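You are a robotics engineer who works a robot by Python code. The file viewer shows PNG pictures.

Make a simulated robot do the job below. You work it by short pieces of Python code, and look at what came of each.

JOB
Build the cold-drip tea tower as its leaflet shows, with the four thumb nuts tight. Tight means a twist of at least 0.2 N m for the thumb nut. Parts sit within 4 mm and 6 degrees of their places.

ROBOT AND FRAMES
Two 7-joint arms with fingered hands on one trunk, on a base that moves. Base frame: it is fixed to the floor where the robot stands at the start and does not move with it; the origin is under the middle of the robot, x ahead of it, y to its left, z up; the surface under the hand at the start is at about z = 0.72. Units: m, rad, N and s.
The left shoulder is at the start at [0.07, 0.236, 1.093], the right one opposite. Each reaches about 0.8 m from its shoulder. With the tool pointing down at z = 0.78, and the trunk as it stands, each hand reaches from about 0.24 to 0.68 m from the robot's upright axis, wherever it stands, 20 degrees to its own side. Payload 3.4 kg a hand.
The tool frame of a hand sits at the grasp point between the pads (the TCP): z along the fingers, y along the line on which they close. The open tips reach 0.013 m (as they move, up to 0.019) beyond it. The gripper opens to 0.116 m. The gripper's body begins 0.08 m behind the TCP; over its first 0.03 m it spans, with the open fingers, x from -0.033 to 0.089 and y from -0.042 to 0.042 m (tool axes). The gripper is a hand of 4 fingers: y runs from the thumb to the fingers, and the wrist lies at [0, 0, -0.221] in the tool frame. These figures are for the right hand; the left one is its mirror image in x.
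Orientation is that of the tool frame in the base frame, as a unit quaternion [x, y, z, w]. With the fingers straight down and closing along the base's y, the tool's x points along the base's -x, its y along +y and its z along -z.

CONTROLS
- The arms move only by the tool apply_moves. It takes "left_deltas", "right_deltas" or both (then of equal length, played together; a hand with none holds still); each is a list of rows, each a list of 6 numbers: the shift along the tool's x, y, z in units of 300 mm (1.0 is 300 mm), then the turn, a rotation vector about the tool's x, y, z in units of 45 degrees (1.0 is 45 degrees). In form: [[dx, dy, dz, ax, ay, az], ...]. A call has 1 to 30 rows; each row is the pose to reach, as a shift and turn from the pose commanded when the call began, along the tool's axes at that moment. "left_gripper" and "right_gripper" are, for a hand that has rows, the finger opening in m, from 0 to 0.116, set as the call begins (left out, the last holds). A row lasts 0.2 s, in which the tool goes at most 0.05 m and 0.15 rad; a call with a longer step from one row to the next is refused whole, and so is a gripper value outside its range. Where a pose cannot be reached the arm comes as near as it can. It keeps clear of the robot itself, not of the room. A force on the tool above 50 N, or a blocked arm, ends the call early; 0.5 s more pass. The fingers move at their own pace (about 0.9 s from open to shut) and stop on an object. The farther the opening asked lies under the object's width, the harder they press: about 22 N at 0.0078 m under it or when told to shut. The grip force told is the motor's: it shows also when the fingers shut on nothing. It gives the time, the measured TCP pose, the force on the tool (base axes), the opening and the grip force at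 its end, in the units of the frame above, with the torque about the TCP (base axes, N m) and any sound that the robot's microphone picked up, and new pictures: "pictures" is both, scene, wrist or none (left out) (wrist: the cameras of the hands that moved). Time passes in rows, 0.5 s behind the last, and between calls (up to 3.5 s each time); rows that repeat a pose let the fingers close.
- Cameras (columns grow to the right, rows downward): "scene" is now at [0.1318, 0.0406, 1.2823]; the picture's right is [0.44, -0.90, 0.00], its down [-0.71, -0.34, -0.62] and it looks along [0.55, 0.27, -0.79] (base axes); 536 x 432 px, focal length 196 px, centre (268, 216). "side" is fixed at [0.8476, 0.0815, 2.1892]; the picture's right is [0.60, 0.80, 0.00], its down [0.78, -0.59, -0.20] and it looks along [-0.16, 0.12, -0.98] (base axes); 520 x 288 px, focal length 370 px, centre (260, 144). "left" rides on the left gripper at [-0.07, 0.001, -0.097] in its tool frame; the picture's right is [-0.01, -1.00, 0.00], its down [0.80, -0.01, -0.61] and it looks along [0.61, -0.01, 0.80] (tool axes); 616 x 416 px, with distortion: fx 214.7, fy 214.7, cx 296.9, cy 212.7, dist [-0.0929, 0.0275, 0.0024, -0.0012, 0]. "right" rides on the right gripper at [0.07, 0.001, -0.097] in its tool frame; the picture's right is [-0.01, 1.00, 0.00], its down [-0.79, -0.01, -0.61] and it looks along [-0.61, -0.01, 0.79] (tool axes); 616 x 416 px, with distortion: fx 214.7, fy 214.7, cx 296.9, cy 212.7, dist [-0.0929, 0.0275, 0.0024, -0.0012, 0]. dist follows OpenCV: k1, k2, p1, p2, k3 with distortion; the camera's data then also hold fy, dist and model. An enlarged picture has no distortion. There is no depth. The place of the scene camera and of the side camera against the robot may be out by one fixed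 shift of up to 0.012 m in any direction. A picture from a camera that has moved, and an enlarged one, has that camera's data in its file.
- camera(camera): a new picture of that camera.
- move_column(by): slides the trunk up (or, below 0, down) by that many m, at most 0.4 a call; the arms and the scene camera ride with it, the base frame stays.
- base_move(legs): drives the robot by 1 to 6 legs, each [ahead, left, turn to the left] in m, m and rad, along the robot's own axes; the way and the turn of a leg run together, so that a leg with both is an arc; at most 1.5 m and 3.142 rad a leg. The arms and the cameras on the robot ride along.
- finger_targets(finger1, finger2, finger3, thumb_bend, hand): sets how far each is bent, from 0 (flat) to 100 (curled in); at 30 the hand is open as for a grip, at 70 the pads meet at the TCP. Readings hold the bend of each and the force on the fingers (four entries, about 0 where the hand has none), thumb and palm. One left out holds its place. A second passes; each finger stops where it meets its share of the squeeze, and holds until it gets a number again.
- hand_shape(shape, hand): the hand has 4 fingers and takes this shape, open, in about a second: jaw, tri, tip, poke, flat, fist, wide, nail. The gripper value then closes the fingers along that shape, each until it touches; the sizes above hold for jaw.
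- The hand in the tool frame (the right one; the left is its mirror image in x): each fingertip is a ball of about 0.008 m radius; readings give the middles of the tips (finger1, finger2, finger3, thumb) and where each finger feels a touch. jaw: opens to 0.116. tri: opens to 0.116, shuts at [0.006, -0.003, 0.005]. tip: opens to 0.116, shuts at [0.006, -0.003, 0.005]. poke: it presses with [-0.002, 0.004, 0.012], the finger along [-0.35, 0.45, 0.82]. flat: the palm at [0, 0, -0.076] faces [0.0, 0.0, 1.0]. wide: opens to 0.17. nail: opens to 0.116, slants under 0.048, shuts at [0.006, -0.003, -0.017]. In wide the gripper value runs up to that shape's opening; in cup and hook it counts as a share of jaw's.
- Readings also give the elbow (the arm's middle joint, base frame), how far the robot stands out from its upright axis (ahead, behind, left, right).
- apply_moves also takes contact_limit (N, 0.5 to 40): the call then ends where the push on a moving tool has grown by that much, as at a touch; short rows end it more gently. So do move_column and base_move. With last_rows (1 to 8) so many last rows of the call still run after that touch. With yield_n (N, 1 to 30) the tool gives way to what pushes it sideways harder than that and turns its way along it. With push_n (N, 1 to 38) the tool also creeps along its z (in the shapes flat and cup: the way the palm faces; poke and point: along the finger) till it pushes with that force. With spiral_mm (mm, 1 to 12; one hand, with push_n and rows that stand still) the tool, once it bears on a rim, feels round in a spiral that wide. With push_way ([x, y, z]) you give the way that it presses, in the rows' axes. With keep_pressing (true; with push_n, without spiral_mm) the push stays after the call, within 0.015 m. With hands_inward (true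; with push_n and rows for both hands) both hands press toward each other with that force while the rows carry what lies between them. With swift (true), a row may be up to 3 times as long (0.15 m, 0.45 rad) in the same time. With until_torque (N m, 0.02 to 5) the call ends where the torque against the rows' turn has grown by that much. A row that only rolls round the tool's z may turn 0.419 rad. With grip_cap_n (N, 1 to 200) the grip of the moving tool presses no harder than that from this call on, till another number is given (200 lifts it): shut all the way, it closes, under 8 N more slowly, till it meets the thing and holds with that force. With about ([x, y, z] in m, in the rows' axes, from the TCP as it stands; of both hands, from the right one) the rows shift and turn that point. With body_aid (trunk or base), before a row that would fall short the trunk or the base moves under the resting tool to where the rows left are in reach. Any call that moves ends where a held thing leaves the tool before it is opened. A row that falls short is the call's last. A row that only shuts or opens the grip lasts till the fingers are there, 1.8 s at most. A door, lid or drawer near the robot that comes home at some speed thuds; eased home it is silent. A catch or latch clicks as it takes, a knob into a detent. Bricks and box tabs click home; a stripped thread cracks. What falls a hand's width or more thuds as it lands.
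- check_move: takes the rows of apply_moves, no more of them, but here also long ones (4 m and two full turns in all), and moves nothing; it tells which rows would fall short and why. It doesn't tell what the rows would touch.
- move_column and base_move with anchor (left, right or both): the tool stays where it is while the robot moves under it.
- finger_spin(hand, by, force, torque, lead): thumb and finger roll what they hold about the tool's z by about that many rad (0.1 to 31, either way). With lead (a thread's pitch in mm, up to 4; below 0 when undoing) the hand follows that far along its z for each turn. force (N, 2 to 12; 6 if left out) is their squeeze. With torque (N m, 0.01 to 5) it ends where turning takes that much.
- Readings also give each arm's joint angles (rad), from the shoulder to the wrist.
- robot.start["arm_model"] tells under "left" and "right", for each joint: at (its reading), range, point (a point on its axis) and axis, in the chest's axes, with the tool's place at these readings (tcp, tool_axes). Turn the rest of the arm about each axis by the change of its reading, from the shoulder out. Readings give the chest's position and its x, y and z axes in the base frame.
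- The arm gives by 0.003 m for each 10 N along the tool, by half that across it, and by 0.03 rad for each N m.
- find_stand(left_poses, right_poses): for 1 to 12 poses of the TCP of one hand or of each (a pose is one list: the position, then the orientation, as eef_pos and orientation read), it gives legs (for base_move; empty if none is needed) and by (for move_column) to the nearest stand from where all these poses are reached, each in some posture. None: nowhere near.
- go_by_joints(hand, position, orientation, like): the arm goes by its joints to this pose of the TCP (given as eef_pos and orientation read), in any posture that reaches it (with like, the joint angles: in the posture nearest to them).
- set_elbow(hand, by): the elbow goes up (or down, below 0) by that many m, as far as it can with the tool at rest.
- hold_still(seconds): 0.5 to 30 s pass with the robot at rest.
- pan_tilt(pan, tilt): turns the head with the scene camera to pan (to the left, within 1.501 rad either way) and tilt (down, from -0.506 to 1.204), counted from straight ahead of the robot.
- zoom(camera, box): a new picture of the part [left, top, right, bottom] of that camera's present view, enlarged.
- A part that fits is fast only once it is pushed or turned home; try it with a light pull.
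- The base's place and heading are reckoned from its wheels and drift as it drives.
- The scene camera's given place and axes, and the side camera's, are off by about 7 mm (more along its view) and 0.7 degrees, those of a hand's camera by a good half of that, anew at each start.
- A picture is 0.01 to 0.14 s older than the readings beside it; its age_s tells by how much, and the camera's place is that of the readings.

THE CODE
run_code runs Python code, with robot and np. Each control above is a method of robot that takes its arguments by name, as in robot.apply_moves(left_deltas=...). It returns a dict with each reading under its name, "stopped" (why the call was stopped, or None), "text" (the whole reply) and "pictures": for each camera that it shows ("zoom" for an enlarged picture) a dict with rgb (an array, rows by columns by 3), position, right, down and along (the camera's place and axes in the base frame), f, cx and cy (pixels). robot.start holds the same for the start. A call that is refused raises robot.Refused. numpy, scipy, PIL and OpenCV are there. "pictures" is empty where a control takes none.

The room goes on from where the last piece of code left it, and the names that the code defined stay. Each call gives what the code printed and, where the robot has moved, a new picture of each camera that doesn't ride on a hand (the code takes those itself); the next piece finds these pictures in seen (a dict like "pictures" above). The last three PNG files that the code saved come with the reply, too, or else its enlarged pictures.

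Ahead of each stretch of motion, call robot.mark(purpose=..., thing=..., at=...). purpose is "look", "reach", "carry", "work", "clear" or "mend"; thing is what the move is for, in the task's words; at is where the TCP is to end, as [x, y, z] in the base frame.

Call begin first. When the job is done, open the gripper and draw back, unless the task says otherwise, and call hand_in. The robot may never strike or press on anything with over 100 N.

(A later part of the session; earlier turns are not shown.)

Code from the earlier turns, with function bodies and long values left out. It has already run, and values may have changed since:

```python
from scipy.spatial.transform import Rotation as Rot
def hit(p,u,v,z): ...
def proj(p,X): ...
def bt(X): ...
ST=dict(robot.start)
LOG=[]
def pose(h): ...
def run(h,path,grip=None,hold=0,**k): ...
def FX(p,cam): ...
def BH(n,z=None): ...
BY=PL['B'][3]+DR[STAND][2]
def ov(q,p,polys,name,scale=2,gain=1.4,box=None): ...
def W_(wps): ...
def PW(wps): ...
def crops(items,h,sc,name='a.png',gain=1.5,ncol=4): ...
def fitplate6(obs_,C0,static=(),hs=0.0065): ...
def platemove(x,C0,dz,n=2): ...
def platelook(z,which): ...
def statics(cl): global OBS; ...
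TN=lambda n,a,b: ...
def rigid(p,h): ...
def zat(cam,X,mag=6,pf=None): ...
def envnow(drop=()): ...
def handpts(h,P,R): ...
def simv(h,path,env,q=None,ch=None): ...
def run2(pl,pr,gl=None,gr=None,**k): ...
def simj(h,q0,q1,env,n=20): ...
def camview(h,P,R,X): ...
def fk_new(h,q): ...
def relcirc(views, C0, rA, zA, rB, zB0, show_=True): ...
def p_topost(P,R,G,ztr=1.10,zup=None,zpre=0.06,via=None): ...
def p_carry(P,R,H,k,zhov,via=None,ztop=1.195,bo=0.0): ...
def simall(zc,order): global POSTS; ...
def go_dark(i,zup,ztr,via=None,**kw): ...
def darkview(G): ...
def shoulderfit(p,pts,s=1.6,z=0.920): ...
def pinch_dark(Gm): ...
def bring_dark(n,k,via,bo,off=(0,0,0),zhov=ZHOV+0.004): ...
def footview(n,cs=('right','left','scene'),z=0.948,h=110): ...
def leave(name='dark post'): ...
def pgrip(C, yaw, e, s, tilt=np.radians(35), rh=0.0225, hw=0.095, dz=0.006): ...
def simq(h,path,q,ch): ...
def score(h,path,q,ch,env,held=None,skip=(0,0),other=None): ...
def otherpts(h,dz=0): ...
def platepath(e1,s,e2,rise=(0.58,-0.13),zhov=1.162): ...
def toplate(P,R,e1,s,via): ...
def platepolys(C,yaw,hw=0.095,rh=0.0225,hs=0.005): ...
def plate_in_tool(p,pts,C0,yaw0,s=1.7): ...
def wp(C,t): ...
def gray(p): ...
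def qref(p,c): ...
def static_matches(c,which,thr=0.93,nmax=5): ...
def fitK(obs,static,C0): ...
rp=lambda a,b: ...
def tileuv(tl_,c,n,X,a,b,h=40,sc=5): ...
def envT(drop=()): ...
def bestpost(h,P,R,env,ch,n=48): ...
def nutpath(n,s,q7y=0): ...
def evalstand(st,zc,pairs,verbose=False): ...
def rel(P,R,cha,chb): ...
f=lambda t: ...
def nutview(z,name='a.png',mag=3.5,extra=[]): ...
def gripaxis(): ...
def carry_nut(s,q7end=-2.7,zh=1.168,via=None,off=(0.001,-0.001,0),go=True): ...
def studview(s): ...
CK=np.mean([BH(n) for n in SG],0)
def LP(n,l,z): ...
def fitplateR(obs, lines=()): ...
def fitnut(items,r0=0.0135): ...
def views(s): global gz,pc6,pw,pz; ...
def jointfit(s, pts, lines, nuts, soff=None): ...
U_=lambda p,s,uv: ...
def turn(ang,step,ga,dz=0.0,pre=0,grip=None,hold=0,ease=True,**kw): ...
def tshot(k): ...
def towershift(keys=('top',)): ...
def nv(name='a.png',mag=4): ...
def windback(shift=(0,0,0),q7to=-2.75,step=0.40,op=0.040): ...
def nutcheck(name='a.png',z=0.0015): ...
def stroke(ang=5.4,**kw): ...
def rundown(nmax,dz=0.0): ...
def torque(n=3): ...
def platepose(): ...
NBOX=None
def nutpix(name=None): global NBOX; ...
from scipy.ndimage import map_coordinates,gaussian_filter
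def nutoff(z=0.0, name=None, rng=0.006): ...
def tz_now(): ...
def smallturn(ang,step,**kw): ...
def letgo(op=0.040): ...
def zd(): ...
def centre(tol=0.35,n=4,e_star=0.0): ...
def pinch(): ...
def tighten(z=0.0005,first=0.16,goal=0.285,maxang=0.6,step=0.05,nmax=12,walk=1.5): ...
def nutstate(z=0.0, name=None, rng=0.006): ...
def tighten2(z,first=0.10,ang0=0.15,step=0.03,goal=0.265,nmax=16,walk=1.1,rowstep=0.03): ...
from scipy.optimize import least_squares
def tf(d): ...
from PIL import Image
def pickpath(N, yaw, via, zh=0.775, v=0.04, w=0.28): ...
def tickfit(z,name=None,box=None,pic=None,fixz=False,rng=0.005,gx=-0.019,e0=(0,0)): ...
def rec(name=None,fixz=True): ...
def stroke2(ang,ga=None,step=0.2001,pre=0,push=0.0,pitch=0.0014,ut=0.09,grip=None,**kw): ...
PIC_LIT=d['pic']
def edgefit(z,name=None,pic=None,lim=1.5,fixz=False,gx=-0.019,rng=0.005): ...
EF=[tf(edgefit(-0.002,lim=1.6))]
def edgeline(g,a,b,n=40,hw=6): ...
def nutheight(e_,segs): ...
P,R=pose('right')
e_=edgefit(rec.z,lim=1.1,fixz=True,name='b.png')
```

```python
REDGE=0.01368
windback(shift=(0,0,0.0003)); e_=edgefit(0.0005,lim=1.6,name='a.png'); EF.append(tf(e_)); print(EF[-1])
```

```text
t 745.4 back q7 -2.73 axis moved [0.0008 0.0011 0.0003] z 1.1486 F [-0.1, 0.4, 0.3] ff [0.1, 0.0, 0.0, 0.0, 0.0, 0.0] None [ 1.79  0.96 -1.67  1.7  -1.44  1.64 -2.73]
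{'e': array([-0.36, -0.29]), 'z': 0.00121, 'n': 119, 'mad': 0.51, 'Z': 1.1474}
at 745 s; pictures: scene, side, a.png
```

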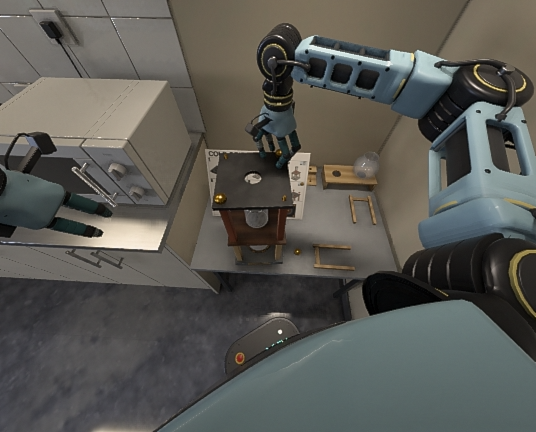

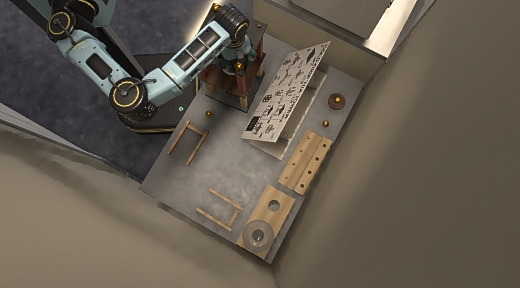

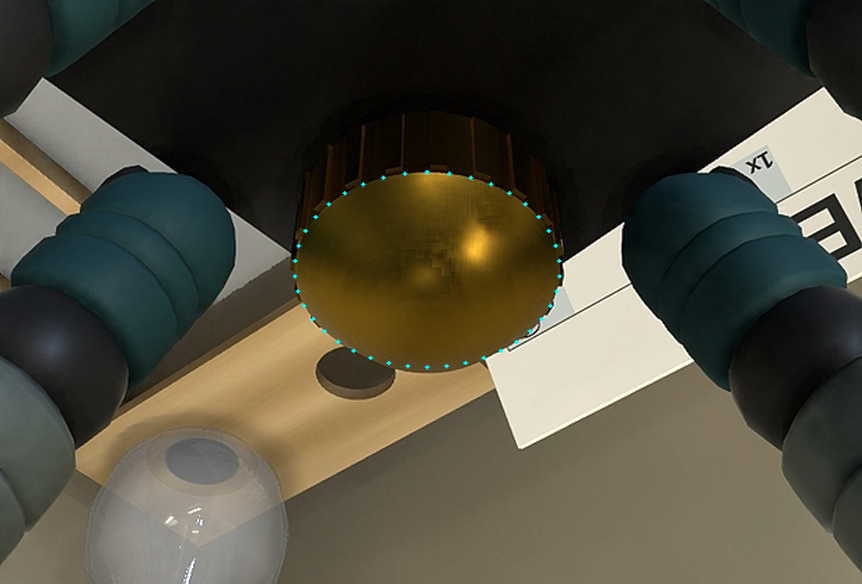

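```python
nutheight(e_,[[((60,92),(150,157)),((240,222),(285,255))],[((580,250),(615,228)),((730,155),(810,103))]])
P,R=pose('right'); run('right',[(P,R)],grip=0.0); rec.z=0.0012; print(ST['right_finger forces'],tf(edgefit(rec.z,lim=1.1,fixz=True)))
for k in range(2):
    stroke2(2.6,step=0.09,pitch=0.00125,ut=0.07)
    e_=edgefit(rec.z,lim=1.1,fixz=True,name='a.png'); print(tf(e_),ST['right_touch'])
    if ST['stopped'] or abs(e_['e'][0])>2.0: break
```

```text
1.13 angle 89.9 stud [0.4505 0.3047] h 0.0149 side miss 0.0007 z tool 0.0037
1.132 angle 89.9 stud [0.4484 0.3053] h 0.0152 side miss 0.0007 z tool 0.0014
1.134 angle 89.9 stud [0.4464 0.3058] h 0.0155 side miss 0.0007 z tool -0.0009
[0.0, 19.5, 19.2, 0.0, 0.0, 0.1] {'e': array([-0.95, -0.92]), 'z': 0.0012, 'n': 136, 'mad': 0.5, 'Z': 1.1469}
t 754.3 q7 -2.73->-0.26 axis moved [ 0.0012 -0.0005 -0.0008] z 1.1473 F [-0.1, 0.7, -0.7] tz 0.047 ff [19.9, 19.6] None []
{'e': array([-0.73, -1.04]), 'z': 0.0012, 'n': 71, 'mad': 1.64, 'Z': 1.1461} [None, [-0.0199, 0.0116, 0.0042], [-0.0174, -0.0132, 0.0036], None]
t 757.5 q7 -0.26->0.73 axis moved [-0.0011  0.0002  0.0002] z 1.1475 F [-0.9, -1.0, -0.8] tz 0.007 ff [20.3, 19.4] stopped in row 12 (right hand): the torque grew by the amount asked; the commanded pose is now the measured one []
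{'e': array([ 0.84, -0.73]), 'z': 0.0012, 'n': 95, 'mad': 2.3, 'Z': 1.1463} [None, [-0.0189, 0.0119, 0.0044], [-0.0178, -0.0135, 0.0033], None]
at 758 s; pictures: scene, side, a.png
```

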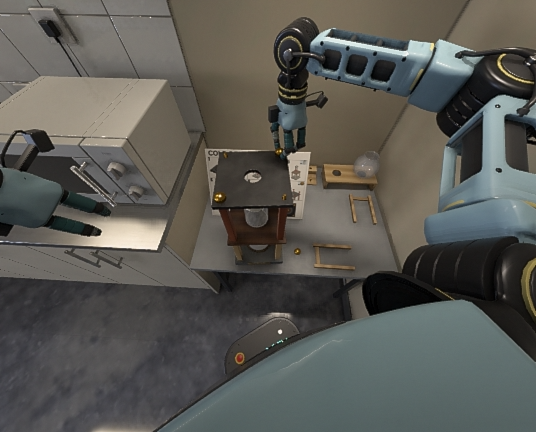

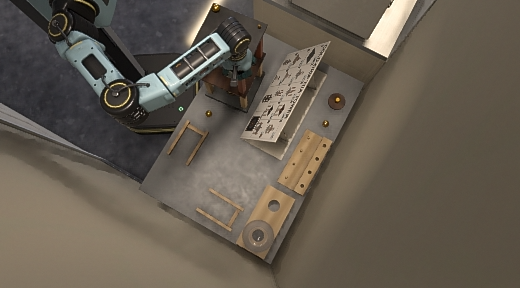

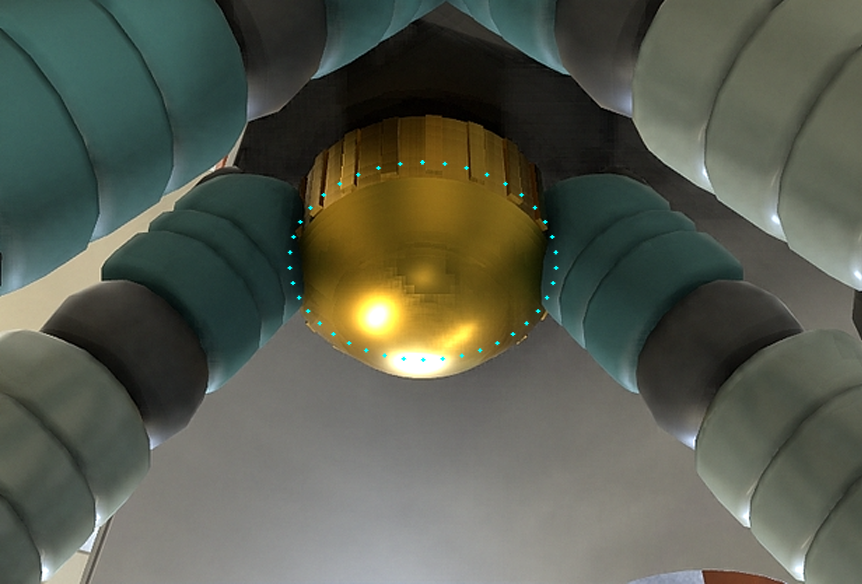

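```python
def chroma(p):
    im=gaussian_filter(np.asarray(p['rgb']).astype(float),(0.8,0.8,0)); return (im[...,0]+im[...,1]-2*im[...,2])/(im.sum(-1)+30)
def toolrays(q,R,P,ob):
    C=R.T@(np.asarray(q['position'])-P); return C,((ob[:,0:1]-q['cx'])/q['f']*np.asarray(q['right'])+(ob[:,1:2]-q['cy'])/q['f']*np.asarray(q['down'])+np.asarray(q['along']))@R
def silpts(pic,ex,ey,z,t,r_of_t,hw):
    # outline of the dome's far side, as points on the plane 2 mm over the dome's edge
    P,R,p=pic; q=FX(p,'right'); g=chroma(p); C=np.array([-0.019+ex,ey,z-0.002]); s=np.linspace(-hw,hw,41); out=[]
    for ti,r0 in zip(t,r_of_t):
        dr=np.array([np.cos(ti),np.sin(ti),0]); X=C+(r0+s)[:,None]*dr; pr=map_coordinates(g,(proj(q,P+X@R.T)-0.5)[:,::-1].T,order=1); gr=-np.gradient(pr); k=gr.argmax()
        W=np.clip(gr-0.5*gr[k],0,None)*(np.abs(s-s[k])<0.0004); out.append(np.r_[(C+(r0+(W@s)/max(W.sum(),1e-9))*dr)[:2],gr[k]])
    return np.array(out)
SILT=np.pi+np.linspace(-0.6,0.6,41)
S_=silpts(PIC_LIT,-0.00022,0.00066,0.00009,SILT,np.full(41,0.0135),0.002); SILR=np.hypot(S_[:,0]+0.01922,S_[:,1]-0.00066); print((SILR*1000).round(2))
c_=np.polyfit((SILT-np.pi)**2,SILR,2); SILR=np.polyval(c_,(SILT-np.pi)**2); print((SILR*1000).round(2))
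def siloff(z,pic=None,name=None):
    if pic is None: P,R=pose('right'); pic=(P,R,rigid(robot.zoom(camera='right',box=NBOX)['pictures']['zoom'],'right'))
    v=np.zeros(2)
    for hw in (0.005,0.0015,0.0008):
        S=silpts(pic,v[0],v[1],z,SILT,SILR,hw)
        def f(v_):
            d_=S[:,:2]-[-0.019+v_[0],v_[1]]; a=np.arctan2(-d_[:,1],-d_[:,0]); return (np.hypot(*d_.T)-np.polyval(c_,np.clip(a,-0.7,0.7)**2))/0.0001
        s=least_squares(f,v,x_scale=1e-3,loss='cauchy'); v=s.x
    if name: ov(FX(pic[2],'right'),pic[2],[y_[None] for y_ in pic[0]+np.c_[S[:,:2],np.full(41,z-0.002)]@pic[1].T],name,1.4,1.4)
    return (v*1000).round(2),round(float(np.median(np.abs(s.fun))),2)
print(siloff(0.00009,PIC_LIT),siloff(0.0012,name='a.png'))
```

```text
[12.32 12.35 12.39 12.42 12.46 12.5  12.58 12.62 12.66 12.72 12.77 12.77 12.8  12.86 12.89 12.91 12.93 12.96 12.97 12.95 12.96 12.95 12.93 12.92
 12.87 12.88 12.83 12.79 12.74 12.72 12.71 12.66 12.62 12.56 12.49 12.41 12.34 12.3  12.25 12.21 12.2 ]
[12.24 12.28 12.33 12.37 12.42 12.47 12.52 12.57 12.62 12.67 12.71 12.76 12.8  12.83 12.86 12.89 12.91 12.93 12.95 12.95 12.96 12.95 12.95 12.93
 12.91 12.89 12.86 12.83 12.8  12.76 12.71 12.67 12.62 12.57 12.52 12.47 12.42 12.37 12.33 12.28 12.24]
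(array([-0.22,  0.75]), 0.09) (array([-0.84, -0.81]), 0.62)
at 758 s; pictures: a.png
```

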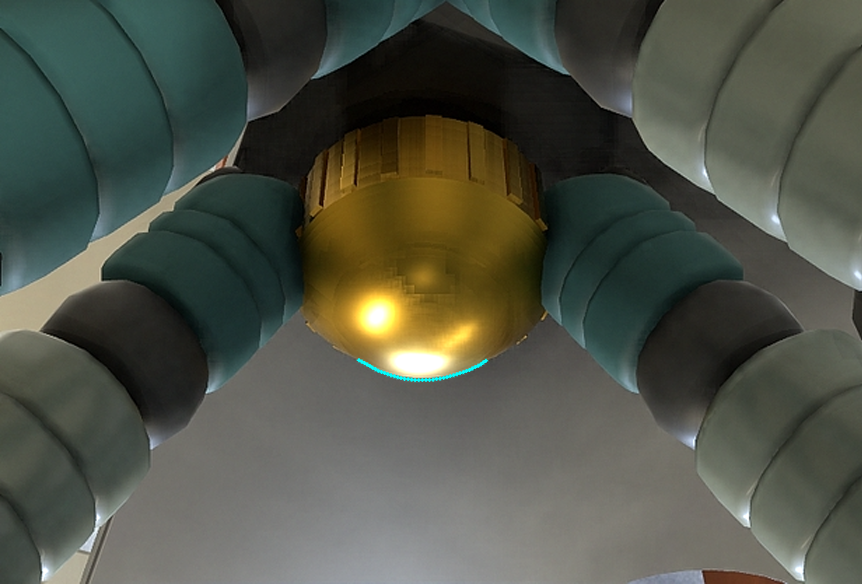

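```python
stroke2(1.7,step=0.06,pitch=0.00125,ut=0.085)
print(siloff(rec.z,name='a.png'),tf(tickfit(rec.z,fixz=True,name='b.png')),ST['right_touch'])
```

```text
t 759.8 q7 0.73->0.97 axis moved [ 0.0006 -0.001  -0.    ] z 1.1475 F [0.1, -0.8, -0.7] tz 0.096 ff [20.6, 19.8] stopped in row 6 (right hand): the torque grew by the amount asked; the commanded pose is now the measured one []
(array([-0.78, -0.38]), 0.47) {'e': array([-0.52, -0.72]), 'z': 0.0012, 'n': 5, 'rms': 0.69, 'ph': 0.049, 'pt': 0.06} [None, [-0.0192, 0.0118, 0.0029], [-0.0178, -0.0137, 0.0033], None]
at 760 s; pictures: scene, side, a.png, b.png
```

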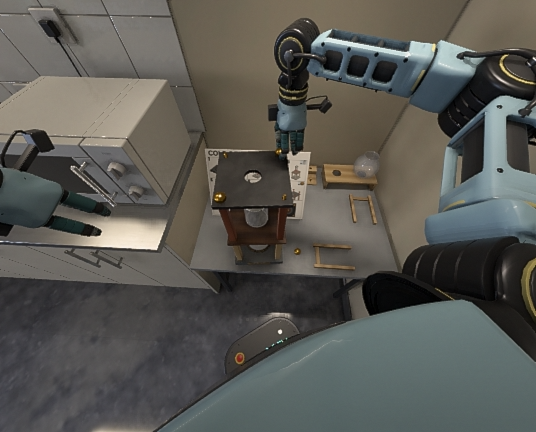

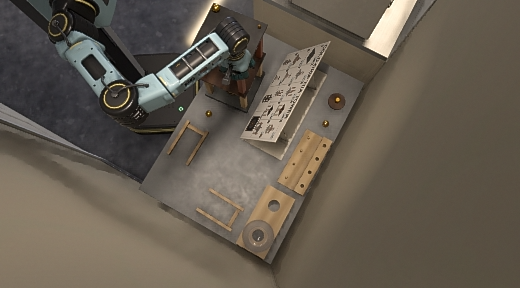

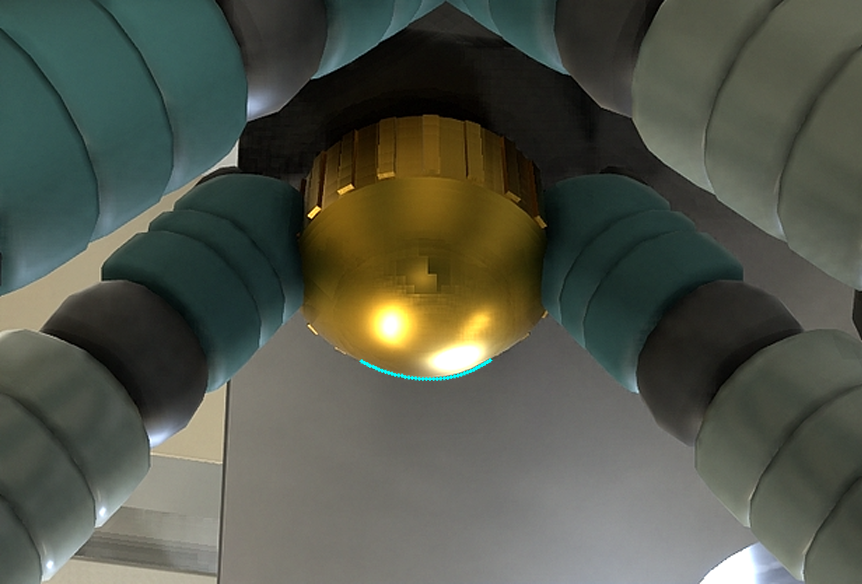

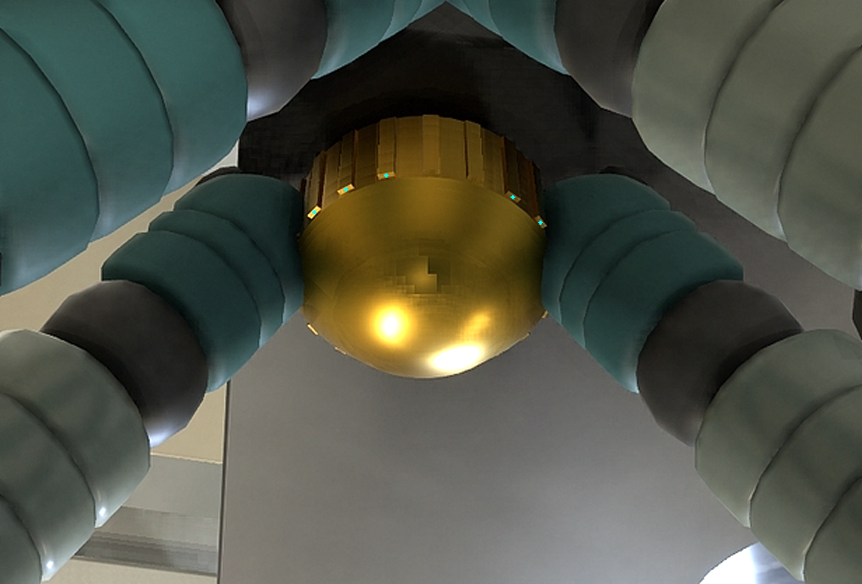

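```python
for lo,hi in ((30,125),(140,200),(290,360),(365,425),(460,540),(555,606),(645,686),(715,765)):
    L=[(s['right_touch'][1][0],s['right_touch'][2][0],s['right_fingertips'][1][0],s['right_fingertips'][2][0],s['right_fingertips'][1][1]-s['right_touch'][1][1],s['right_touch'][2][1]-s['right_fingertips'][2][1]) for s in LOG if lo<s['clock']<hi and s.get('right_touch') and s['right_touch'][1] and s['right_touch'][2] and min(s['right_finger forces'][1:3])>8]
    L=np.array(L)*1000; print(lo,hi,len(L),L.mean(0).round(2),'mean touch x %.2f +- %.2f'%(L[:,:2].mean(),L[:,:2].mean(1).std()/np.sqrt(len(L))))
```

```text
30 125 16 [-18.89 -18.76 -18.75 -18.92   4.88   5.09] mean touch x -18.83 +- 0.05
140 200 4 [-19.08 -19.   -18.6  -19.2    4.1    4.65] mean touch x -19.04 +- 0.12
290 360 14 [-18.92 -18.81 -19.18 -18.78   5.13   4.71] mean touch x -18.86 +- 0.06
365 425 5 [-19.04 -18.7  -19.   -19.1    5.98   4.04] mean touch x -18.87 +- 0.03
460 540 10 [-19.29 -18.69 -18.97 -18.96   4.76   5.24] mean touch x -18.99 +- 0.17
555 606 19 [-18.83 -18.26 -19.05 -18.64   4.53   4.18] mean touch x -18.54 +- 0.16
645 686 5 [-19.04 -18.14 -18.9  -19.3    5.44   4.92] mean touch x -18.59 +- 0.03
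715 765 8 [-18.82 -18.35 -18.5  -18.7    5.24   5.36] mean touch x -18.59 +- 0.06
at 760 s; pictures: none, as the robot has not moved
```

```python
def state(z):
    P,R=pose('right'); pic=(P,R,rigid(robot.zoom(camera='right',box=NBOX)['pictures']['zoom'],'right')); e,m=siloff(z,pic); d=tickfit(z,pic=pic,fixz=True,rng=0.0015,e0=e); return e,d
TL_=[]
def tighten3(z,goal=0.28,nmax=20,walk=0.9,fast=0.05,slow=0.028,sw=0.16):
    e0,d0=state(z); log=[]; peak=0; per=np.pi/10; pt=d0['pt']; ph=d0['ph']; slip=tot=0; t=tz_now(); why='n'
    for i in range(nmax):
        st=fast if (np.mean(log[-2:]) if log else t)<sw else slow
        smallturn(st,st/2)
        t=tz_now(); e,d=state(z); log.append(t); m=np.mean(log[-3:]); peak=max(peak,m)
        if d['rms']<1.2: slip+=(d['pt']-pt+per/2)%per-per/2; tot+=(d['ph']-ph+per/2)%per-per/2; pt,ph=d['pt'],d['ph']
        tc=ST['right_touch']; TL_.append((ST['clock'],ST['right_joint angles'][6],t,tot,slip,e[0],ST['right_finger forces'][1],ST['right_finger forces'][2]))
        print('  q7 %.3f tz %.3f turned %.3f slip %.3f'%(ST['right_joint angles'][6],t,tot,slip),'e',e,d['e'],d['rms'],'F',ST['right_wrist_force'],'ff',ST['right_finger forces'][1:3],'tx',[c[0] if c else None for c in tc[1:3]],ST['stopped'] or '',ST.get('sound',''))
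        if m>=goal and len(log)>2: why='goal'; break
        if abs(e[0]-e0[0])>walk: why='walk'; break
        if t<peak-0.07: why='drop'; break
        if ST['right_joint angles'][6]>2.82: why='wrist'; break
    return why,peak
why,peak=tighten3(rec.z); print(why,peak)
if why!='n': letgo(); e,d=state(rec.z); print(e,tf(tickfit(rec.z,name='a.png')),towershift(('top','base')))
```

```text
q7 1.026 tz 0.213 turned 0.016 slip -0.033 e [-0.75 -0.4 ] [-0.48 -0.69] 0.8 F [1.0, -1.0, -0.6] ff [20.9, 21.0] tx [-0.0193, -0.0174]  
  q7 1.052 tz 0.184 turned 0.038 slip -0.037 e [-0.76 -0.42] [-0.49 -0.72] 0.64 F [0.5, 0.0, -0.2] ff [20.7, 21.1] tx [-0.0185, -0.018]  
  q7 1.084 tz 0.195 turned 0.062 slip -0.043 e [-0.85 -0.32] [-0.5 -0.7] 0.69 F [-0.9, 0.5, -0.7] ff [21.4, 20.6] tx [-0.0192, -0.018]  
  q7 1.115 tz 0.181 turned 0.088 slip -0.042 e [-1.07 -0.41] [-0.65 -0.78] 0.52 F [0.5, -0.7, 1.6] ff [21.3, 21.5] tx [-0.0187, -0.0181]  
  q7 1.141 tz 0.174 turned 0.112 slip -0.047 e [-1.02 -0.43] [-0.63 -0.71] 0.93 F [0.1, -1.5, 1.7] ff [21.9, 21.1] tx [-0.0191, -0.0182]  
  q7 1.169 tz 0.179 turned 0.140 slip -0.048 e [-0.99 -0.52] [-0.66 -0.68] 0.48 F [-0.6, -1.3, 2.2] ff [22.2, 20.9] tx [-0.0191, -0.0178]  
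  q7 1.201 tz 0.211 turned 0.158 slip -0.059 e [-0.87 -0.58] [-0.69 -0.65] 0.44 F [-0.4, -1.3, 0.7] ff [22.1, 21.0] tx [-0.0188, -0.0186]  
  q7 1.225 tz 0.096 turned 0.133 slip -0.108 e [-1.8  -3.04] [-3.15 -0.64] 0.49 F [0.8, -3.0, 0.4] ff [20.3, 18.8] tx [-0.019, -0.0202]  
walk 0.2126105801064632
[ 0.42 -0.29] {'e': array([ 0.52, -0.33]), 'z': 0.0011, 'n': 13, 'rms': 0.4, 'ph': 0.193, 'pt': -0.044} {'base': [0.0, -0.0]}
at 767 s; pictures: scene, side, a.png
```

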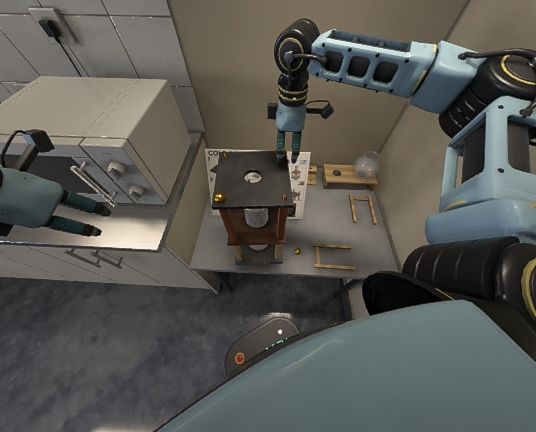

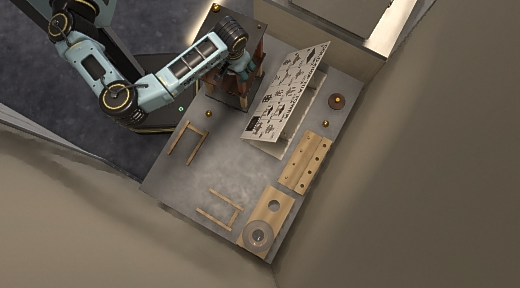

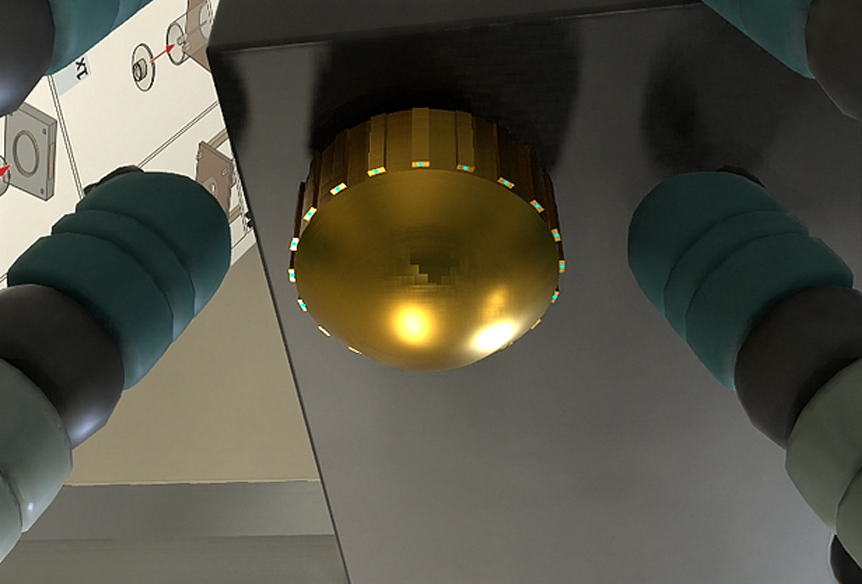

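```python
def tl(lo,hi=1e9):
    for s in LOG:
        if lo<s['clock']<hi and 'right_fingertips' in s:
            R_=Rot.from_quat(s['right_orientation']).as_matrix(); Fw=R_.T@np.array(s['right_wrist_force']); Tq=R_.T@np.array(s['right_ft_torque']); Tn=Tq-np.cross(np.array([-0.019,0,0.004]),Fw)
            print('%.1f'%s['clock'],'z %.4f q7 %.3f'%(s['right_eef_pos'][2],s['right_joint angles'][6]),'ff',s['right_finger forces'][1:3],'Ftool',Fw.round(1),'T at nut',Tn.round(2),'zaxis',R_[:2,2].round(3),[c for c in (s.get('right_touch') or []) if c])
tl(744)
```

```text
745.4 z 1.1486 q7 -2.728 ff [0.0, 0.0] Ftool [ 0.2  0.4 -0.3] T at nut [ 0.   -0.04  0.05] zaxis [-0.    -0.002] []
747.9 z 1.1481 q7 -2.728 ff [19.5, 19.2] Ftool [0.5 0.6 0.6] T at nut [-0.01 -0.01 -0.06] zaxis [-0.001 -0.004] [[-0.0196, 0.0123, 0.0047], [-0.018, -0.0134, 0.0036]]
754.3 z 1.1473 q7 -0.257 ff [19.9, 19.6] Ftool [ 0.1 -0.7  0.7] T at nut [ 0.02  0.   -0.05] zaxis [ 0.    -0.002] [[-0.0199, 0.0116, 0.0042], [-0.0174, -0.0132, 0.0036]]
757.5 z 1.1475 q7 0.733 ff [20.3, 19.4] Ftool [-0.   1.3  0.8] T at nut [-0.04 -0.01  0.01] zaxis [ 0.002 -0.001] [[-0.0189, 0.0119, 0.0044], [-0.0178, -0.0135, 0.0033]]
759.8 z 1.1475 q7 0.972 ff [20.6, 19.8] Ftool [0.7 0.4 0.7] T at nut [-0.04 -0.01 -0.09] zaxis [-0.    -0.004] [[-0.0192, 0.0118, 0.0029], [-0.0178, -0.0137, 0.0033]]
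760.7 z 1.1472 q7 1.026 ff [20.9, 21.0] Ftool [ 1.4 -0.3  0.6] T at nut [-0.01 -0.02 -0.22] zaxis [-0.002 -0.008] [[-0.0193, 0.0126, 0.0044], [-0.0174, -0.0138, 0.0042]]
761.4 z 1.1463 q7 1.052 ff [20.7, 21.1] Ftool [ 0.3 -0.4  0.2] T at nut [ 0.03  0.   -0.19] zaxis [-0.002 -0.008] [[-0.0185, 0.012, 0.0053], [-0.018, -0.0138, 0.0037]]
762.1 z 1.1463 q7 1.084 ff [21.4, 20.6] Ftool [-0.9  0.5  0.7] T at nut [ 0.04  0.03 -0.19] zaxis [ 0.003 -0.006] [[-0.0192, 0.013, 0.0044], [-0.018, -0.0142, 0.0036]]
762.9 z 1.1477 q7 1.115 ff [21.3, 21.5] Ftool [ 0.9 -0.1 -1.6] T at nut [ 0.01  0.01 -0.18] zaxis [ 0.006 -0.006] [[-0.0187, 0.0121, 0.0036], [-0.0181, -0.0136, 0.0037]]
764.1 z 1.1476 q7 1.141 ff [21.9, 21.1] Ftool [ 1.4  0.6 -1.7] T at nut [-0.01 -0.   -0.17] zaxis [ 0.    -0.007] [[-0.0191, 0.0128, 0.0041], [-0.0182, -0.014, 0.0044]]
764.8 z 1.1476 q7 1.169 ff [22.2, 20.9] Ftool [ 0.9  1.1 -2.2] T at nut [ 0.01 -0.02 -0.17] zaxis [ 0.001 -0.006] [[-0.0191, 0.0132, 0.0047], [-0.0178, -0.014, 0.0042]]
765.5 z 1.1481 q7 1.201 ff [22.1, 21.0] Ftool [ 1.   0.9 -0.7] T at nut [-0.  -0.  -0.2] zaxis [-0.    -0.004] [[-0.0188, 0.0128, 0.0035], [-0.0186, -0.0144, 0.0045]]
766.2 z 1.1482 q7 1.225 ff [20.3, 18.8] Ftool [ 3.1  0.4 -0.4] T at nut [ 0.01  0.03 -0.09] zaxis [-0.003 -0.005] [[-0.019, 0.0132, 0.0044], [-0.0202, -0.0138, 0.0036]]
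767.4 z 1.1483 q7 1.234 ff [0.0, 0.0] Ftool [ 1.  -0.2 -1.2] T at nut [ 0.02  0.04 -0.03] zaxis [-0.003 -0.005] []
at 767 s; pictures: none, as the robot has not moved
```

```python
p1=zat('scene',bt([0.45,0.16,1.0]),2.8); p2=zat('side',BH('br',1.0),5); p3=zat('left',bt([0.45,0.16,1.0]),2)
def sv(p,n,s=2,g=1.0): im=np.clip(np.asarray(p['rgb'])*g,0,255).astype('uint8'); Image.fromarray(im).resize((int(im.shape[1]*s),int(im.shape[0]*s)),Image.LANCZOS).save(n)
sv(p1,'a.png',2,1.5); sv(p2,'b.png',2,1.4); sv(p3,'c.png',1.8,1.5)
```

```text
at 767 s; pictures: a.png, b.png, c.png
```

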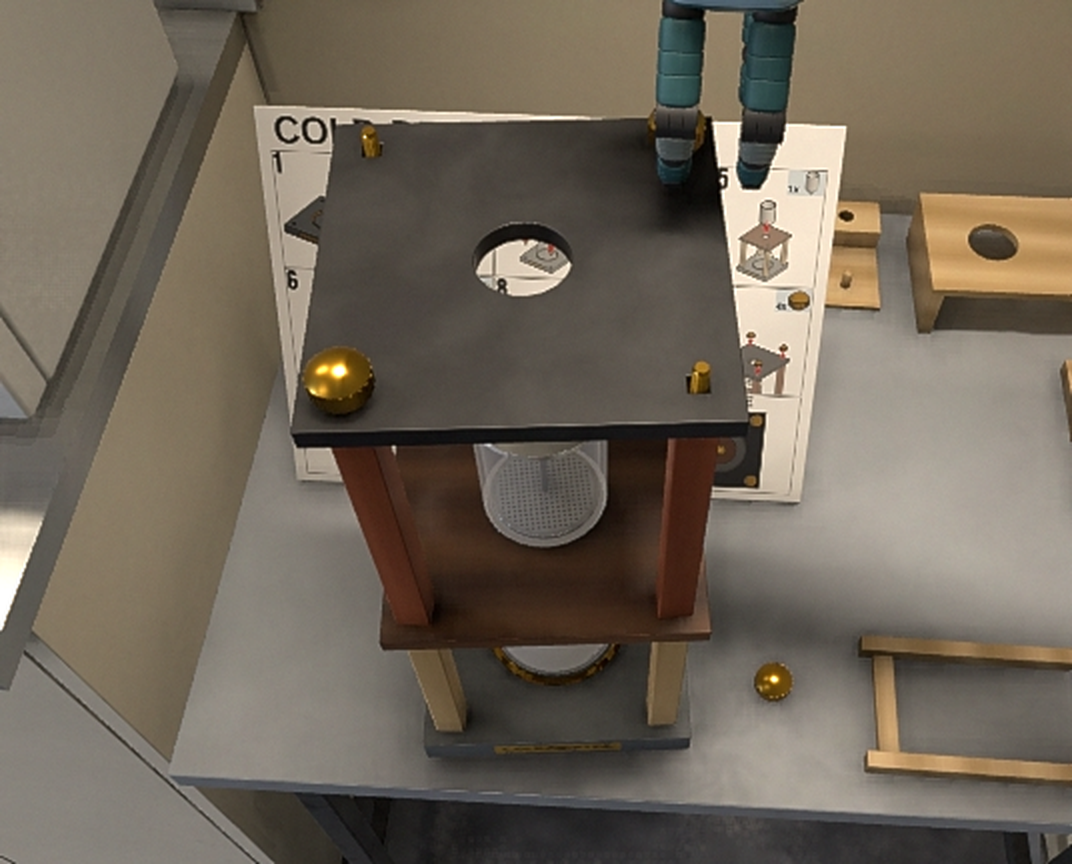

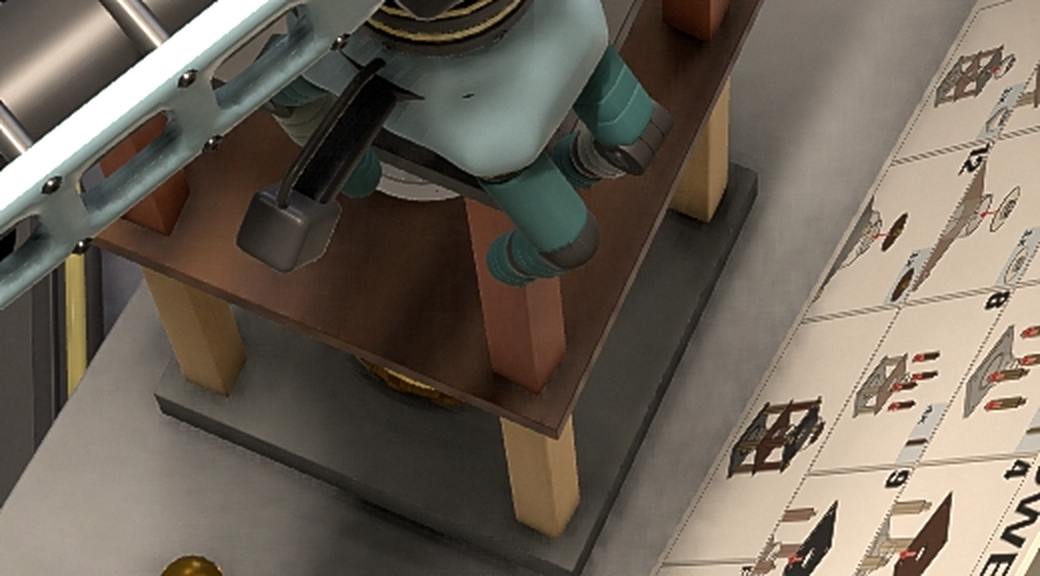

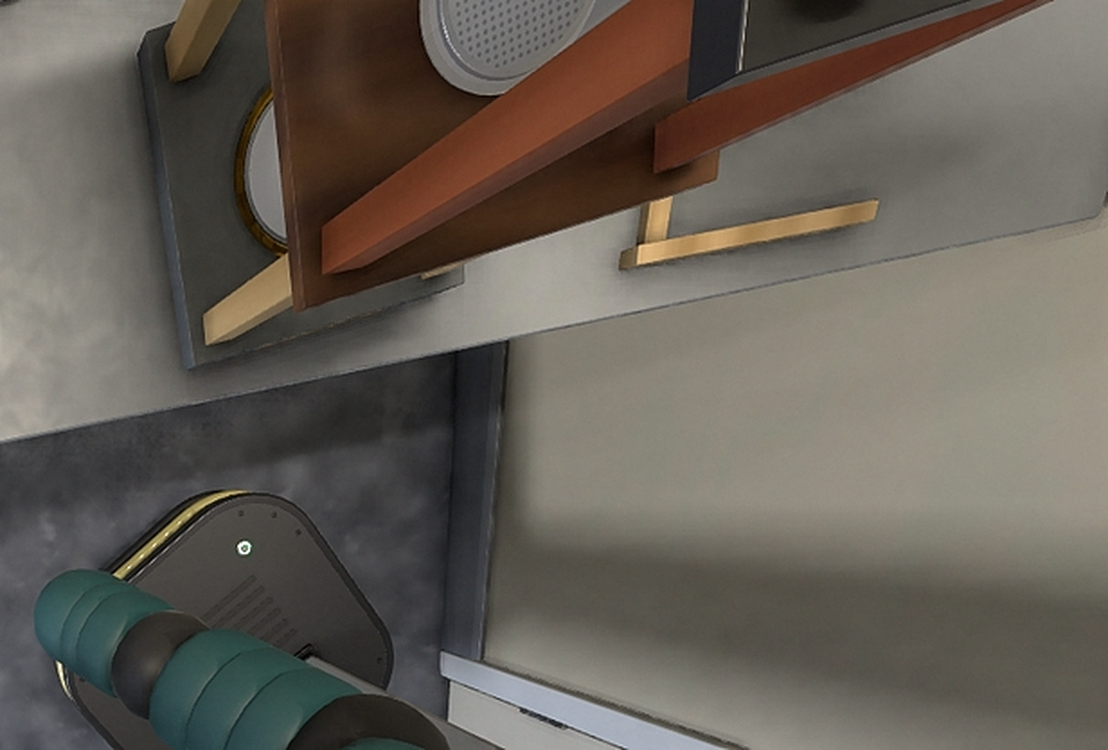

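```python
ZB=0.9245
PP={}
for s in ('fl','fr'): PP[s]=zat('scene',BH(s,ZB),6)
PP['L']=zat('left',BH('fl',ZB),6)
sv(PP['fl'],'a.png',2.2,1.8); sv(PP['fr'],'b.png',2.2,1.8); sv(PP['L'],'c.png',1.8,1.6)
```

```text
at 767 s; pictures: a.png, b.png, c.png
```

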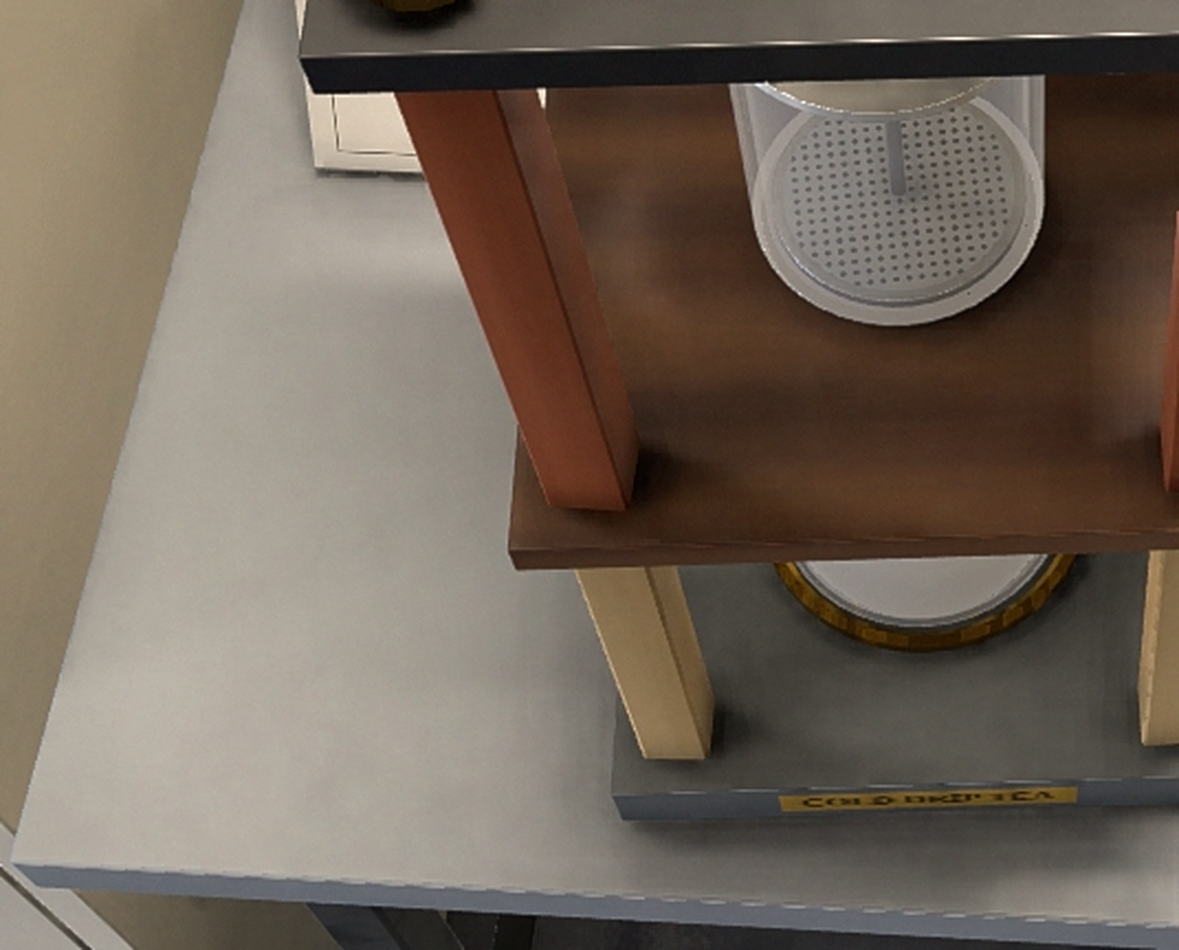

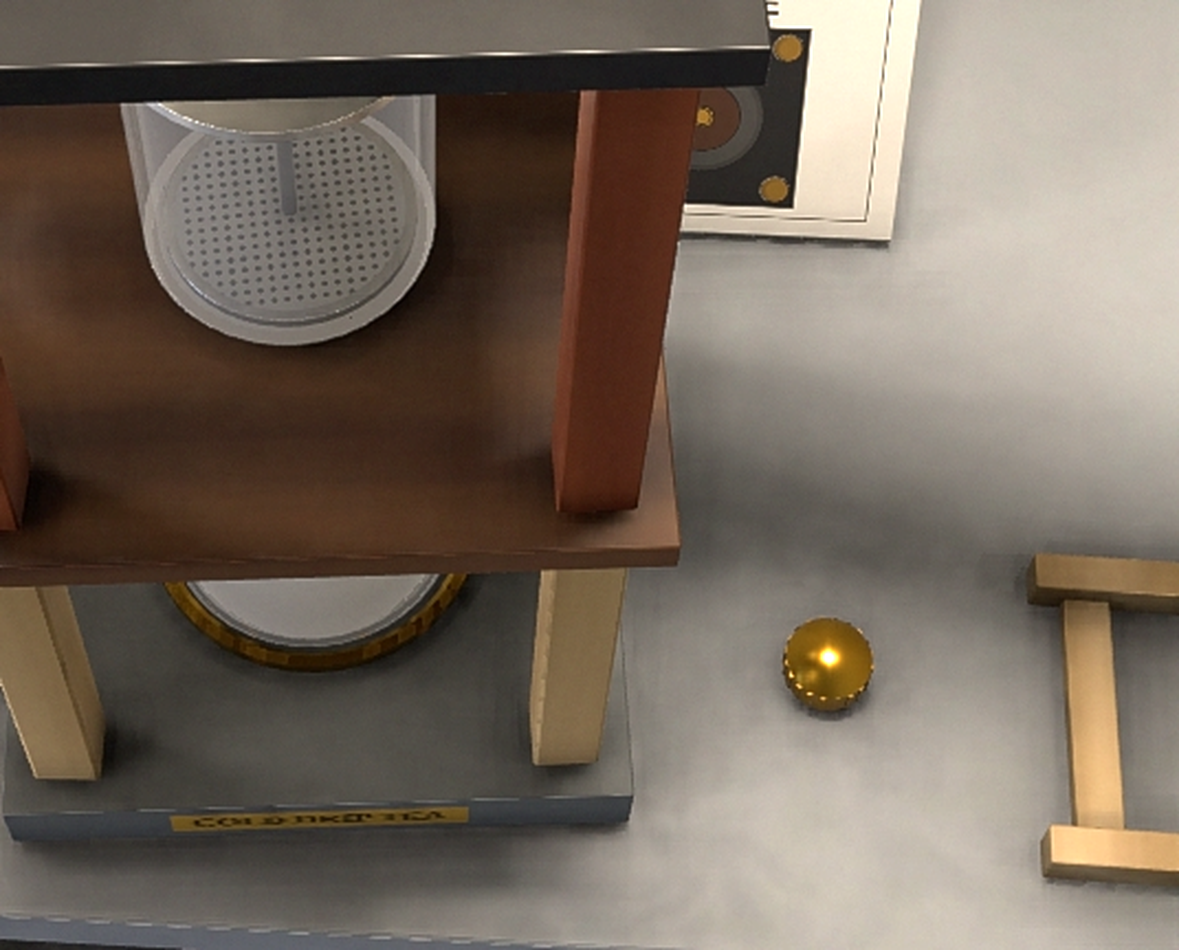

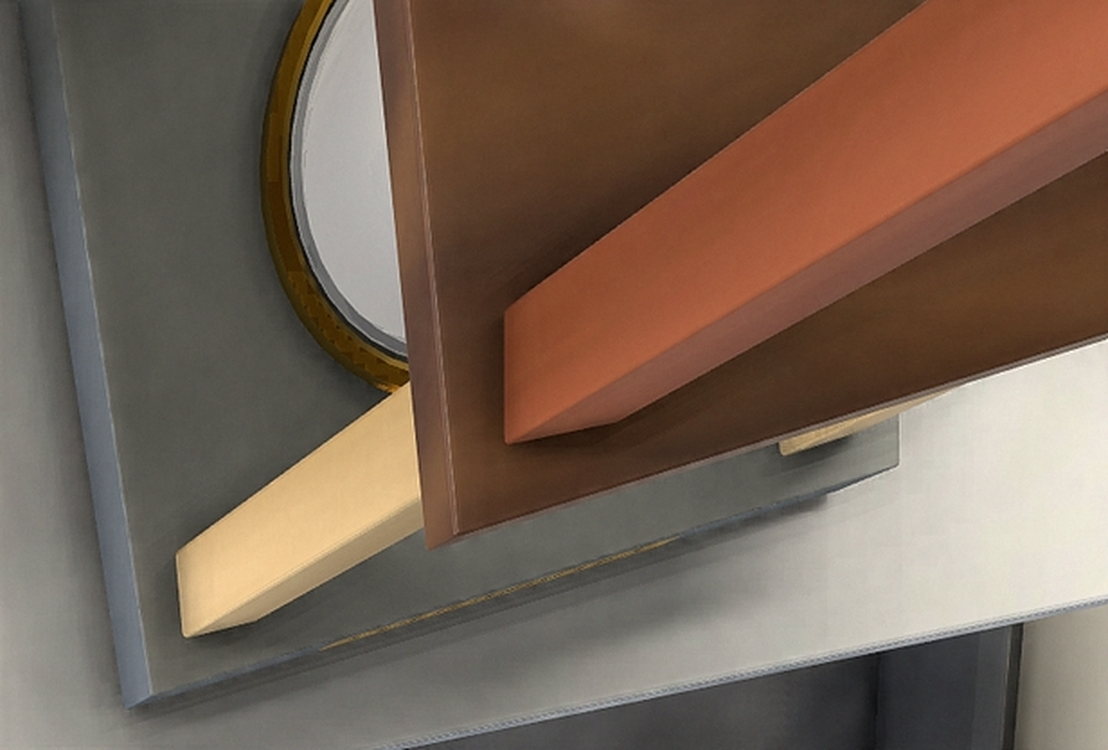

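```python
def yawedge(p,cam,s,a,b,z):
    q=FX(p,cam); A=hit(q,a[0]/s,a[1]/s,z); B=hit(q,b[0]/s,b[1]/s,z); return round((np.degrees(np.arctan2(B[1]-A[1],B[0]-A[0])-BY)+45)%90-45,1),round(float(np.linalg.norm(B-A)),4)
for nm,a,b,z in (('dark fl',(505,312),(507,443),ZB),('dark fl',(507,443),(617,421),ZB),('plate',(408,0),(456,534),ZB),('plate',(456,534),(1108,335),ZB),('light fl',(177,555),(185,637),0.748),('light fl',(185,637),(256,622),0.748),('base',(57,0),(150,696),0.748),('base',(150,696),(897,467),0.748)):
    print(nm,yawedge(PP['L'],'left',1.8,a,b,z))
for nm,k,a,b,z in (('dark fl','fl',(549,506),(625,511),ZB),('dark fl','fl',(625,511),(638,452),ZB),('plate','fl',(510,549),(1178,531),ZB),('light fl','fl',(644,757),(705,759),0.748),('base','fl',(612,797),(1178,776),0.748),('dark fr','fr',(558,512),(637,508),ZB),('light fr','fr',(533,765),(597,762),0.748)):
    print(nm,yawedge(PP[k],'scene',2.2,a,b,z))
```

```text
dark fl (np.float64(-4.6), 0.0191)
dark fl (np.float64(-5.8), 0.0188)
plate (np.float64(-0.3), 0.0765)
plate (np.float64(-0.5), 0.1107)
light fl (np.float64(-2.7), 0.0186)
light fl (np.float64(-5.1), 0.0182)
base (np.float64(-0.9), 0.1473)
base (np.float64(-0.2), 0.1894)
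dark fl (np.float64(-6.1), 0.0187)
dark fl (np.float64(-8.6), 0.0161)
plate (np.float64(-0.3), 0.1619)
light fl (np.float64(-4.0), 0.0185)
base (np.float64(0.2), 0.1697)
dark fr (np.float64(1.2), 0.0194)
light fr (np.float64(0.8), 0.0194)
at 767 s; pictures: none, as the robot has not moved
```

```python
PP['sbr']=zat('side',BH('br',0.86),6); PP['sbl']=zat('side',BH('bl',0.86),6)
im=np.asarray(PP['sbr']['rgb']); q=FX(PP['sbr'],'side'); print(proj(q,BH('br',ZB)),proj(q,BH('br',0.748)))
def crop(p,cam,X,h,s,g=1.5):
    q=FX(p,cam); a,b=np.round(proj(q,X)).astype(int); im=np.asarray(p['rgb']); x0,y0=max(0,a-h),max(0,b-h); c=np.clip(im[y0:y0+2*h,x0:x0+2*h]*g,0,255).astype('uint8')
    return Image.fromarray(c).resize((c.shape[1]*s,c.shape[0]*s),Image.BICUBIC),(x0,y0)
c1,o1=crop(PP['sbr'],'side',BH('br',ZB),55,8); c1.save('a.png'); c2,o2=crop(PP['sbr'],'side',BH('br',0.748),55,8); c2.save('b.png'); print(o1,o2)
```

```text
[255.645  109.4823] [266.9443 197.4859]
(np.int64(201), np.int64(54)) (np.int64(212), np.int64(142))
at 767 s; pictures: a.png, b.png
```

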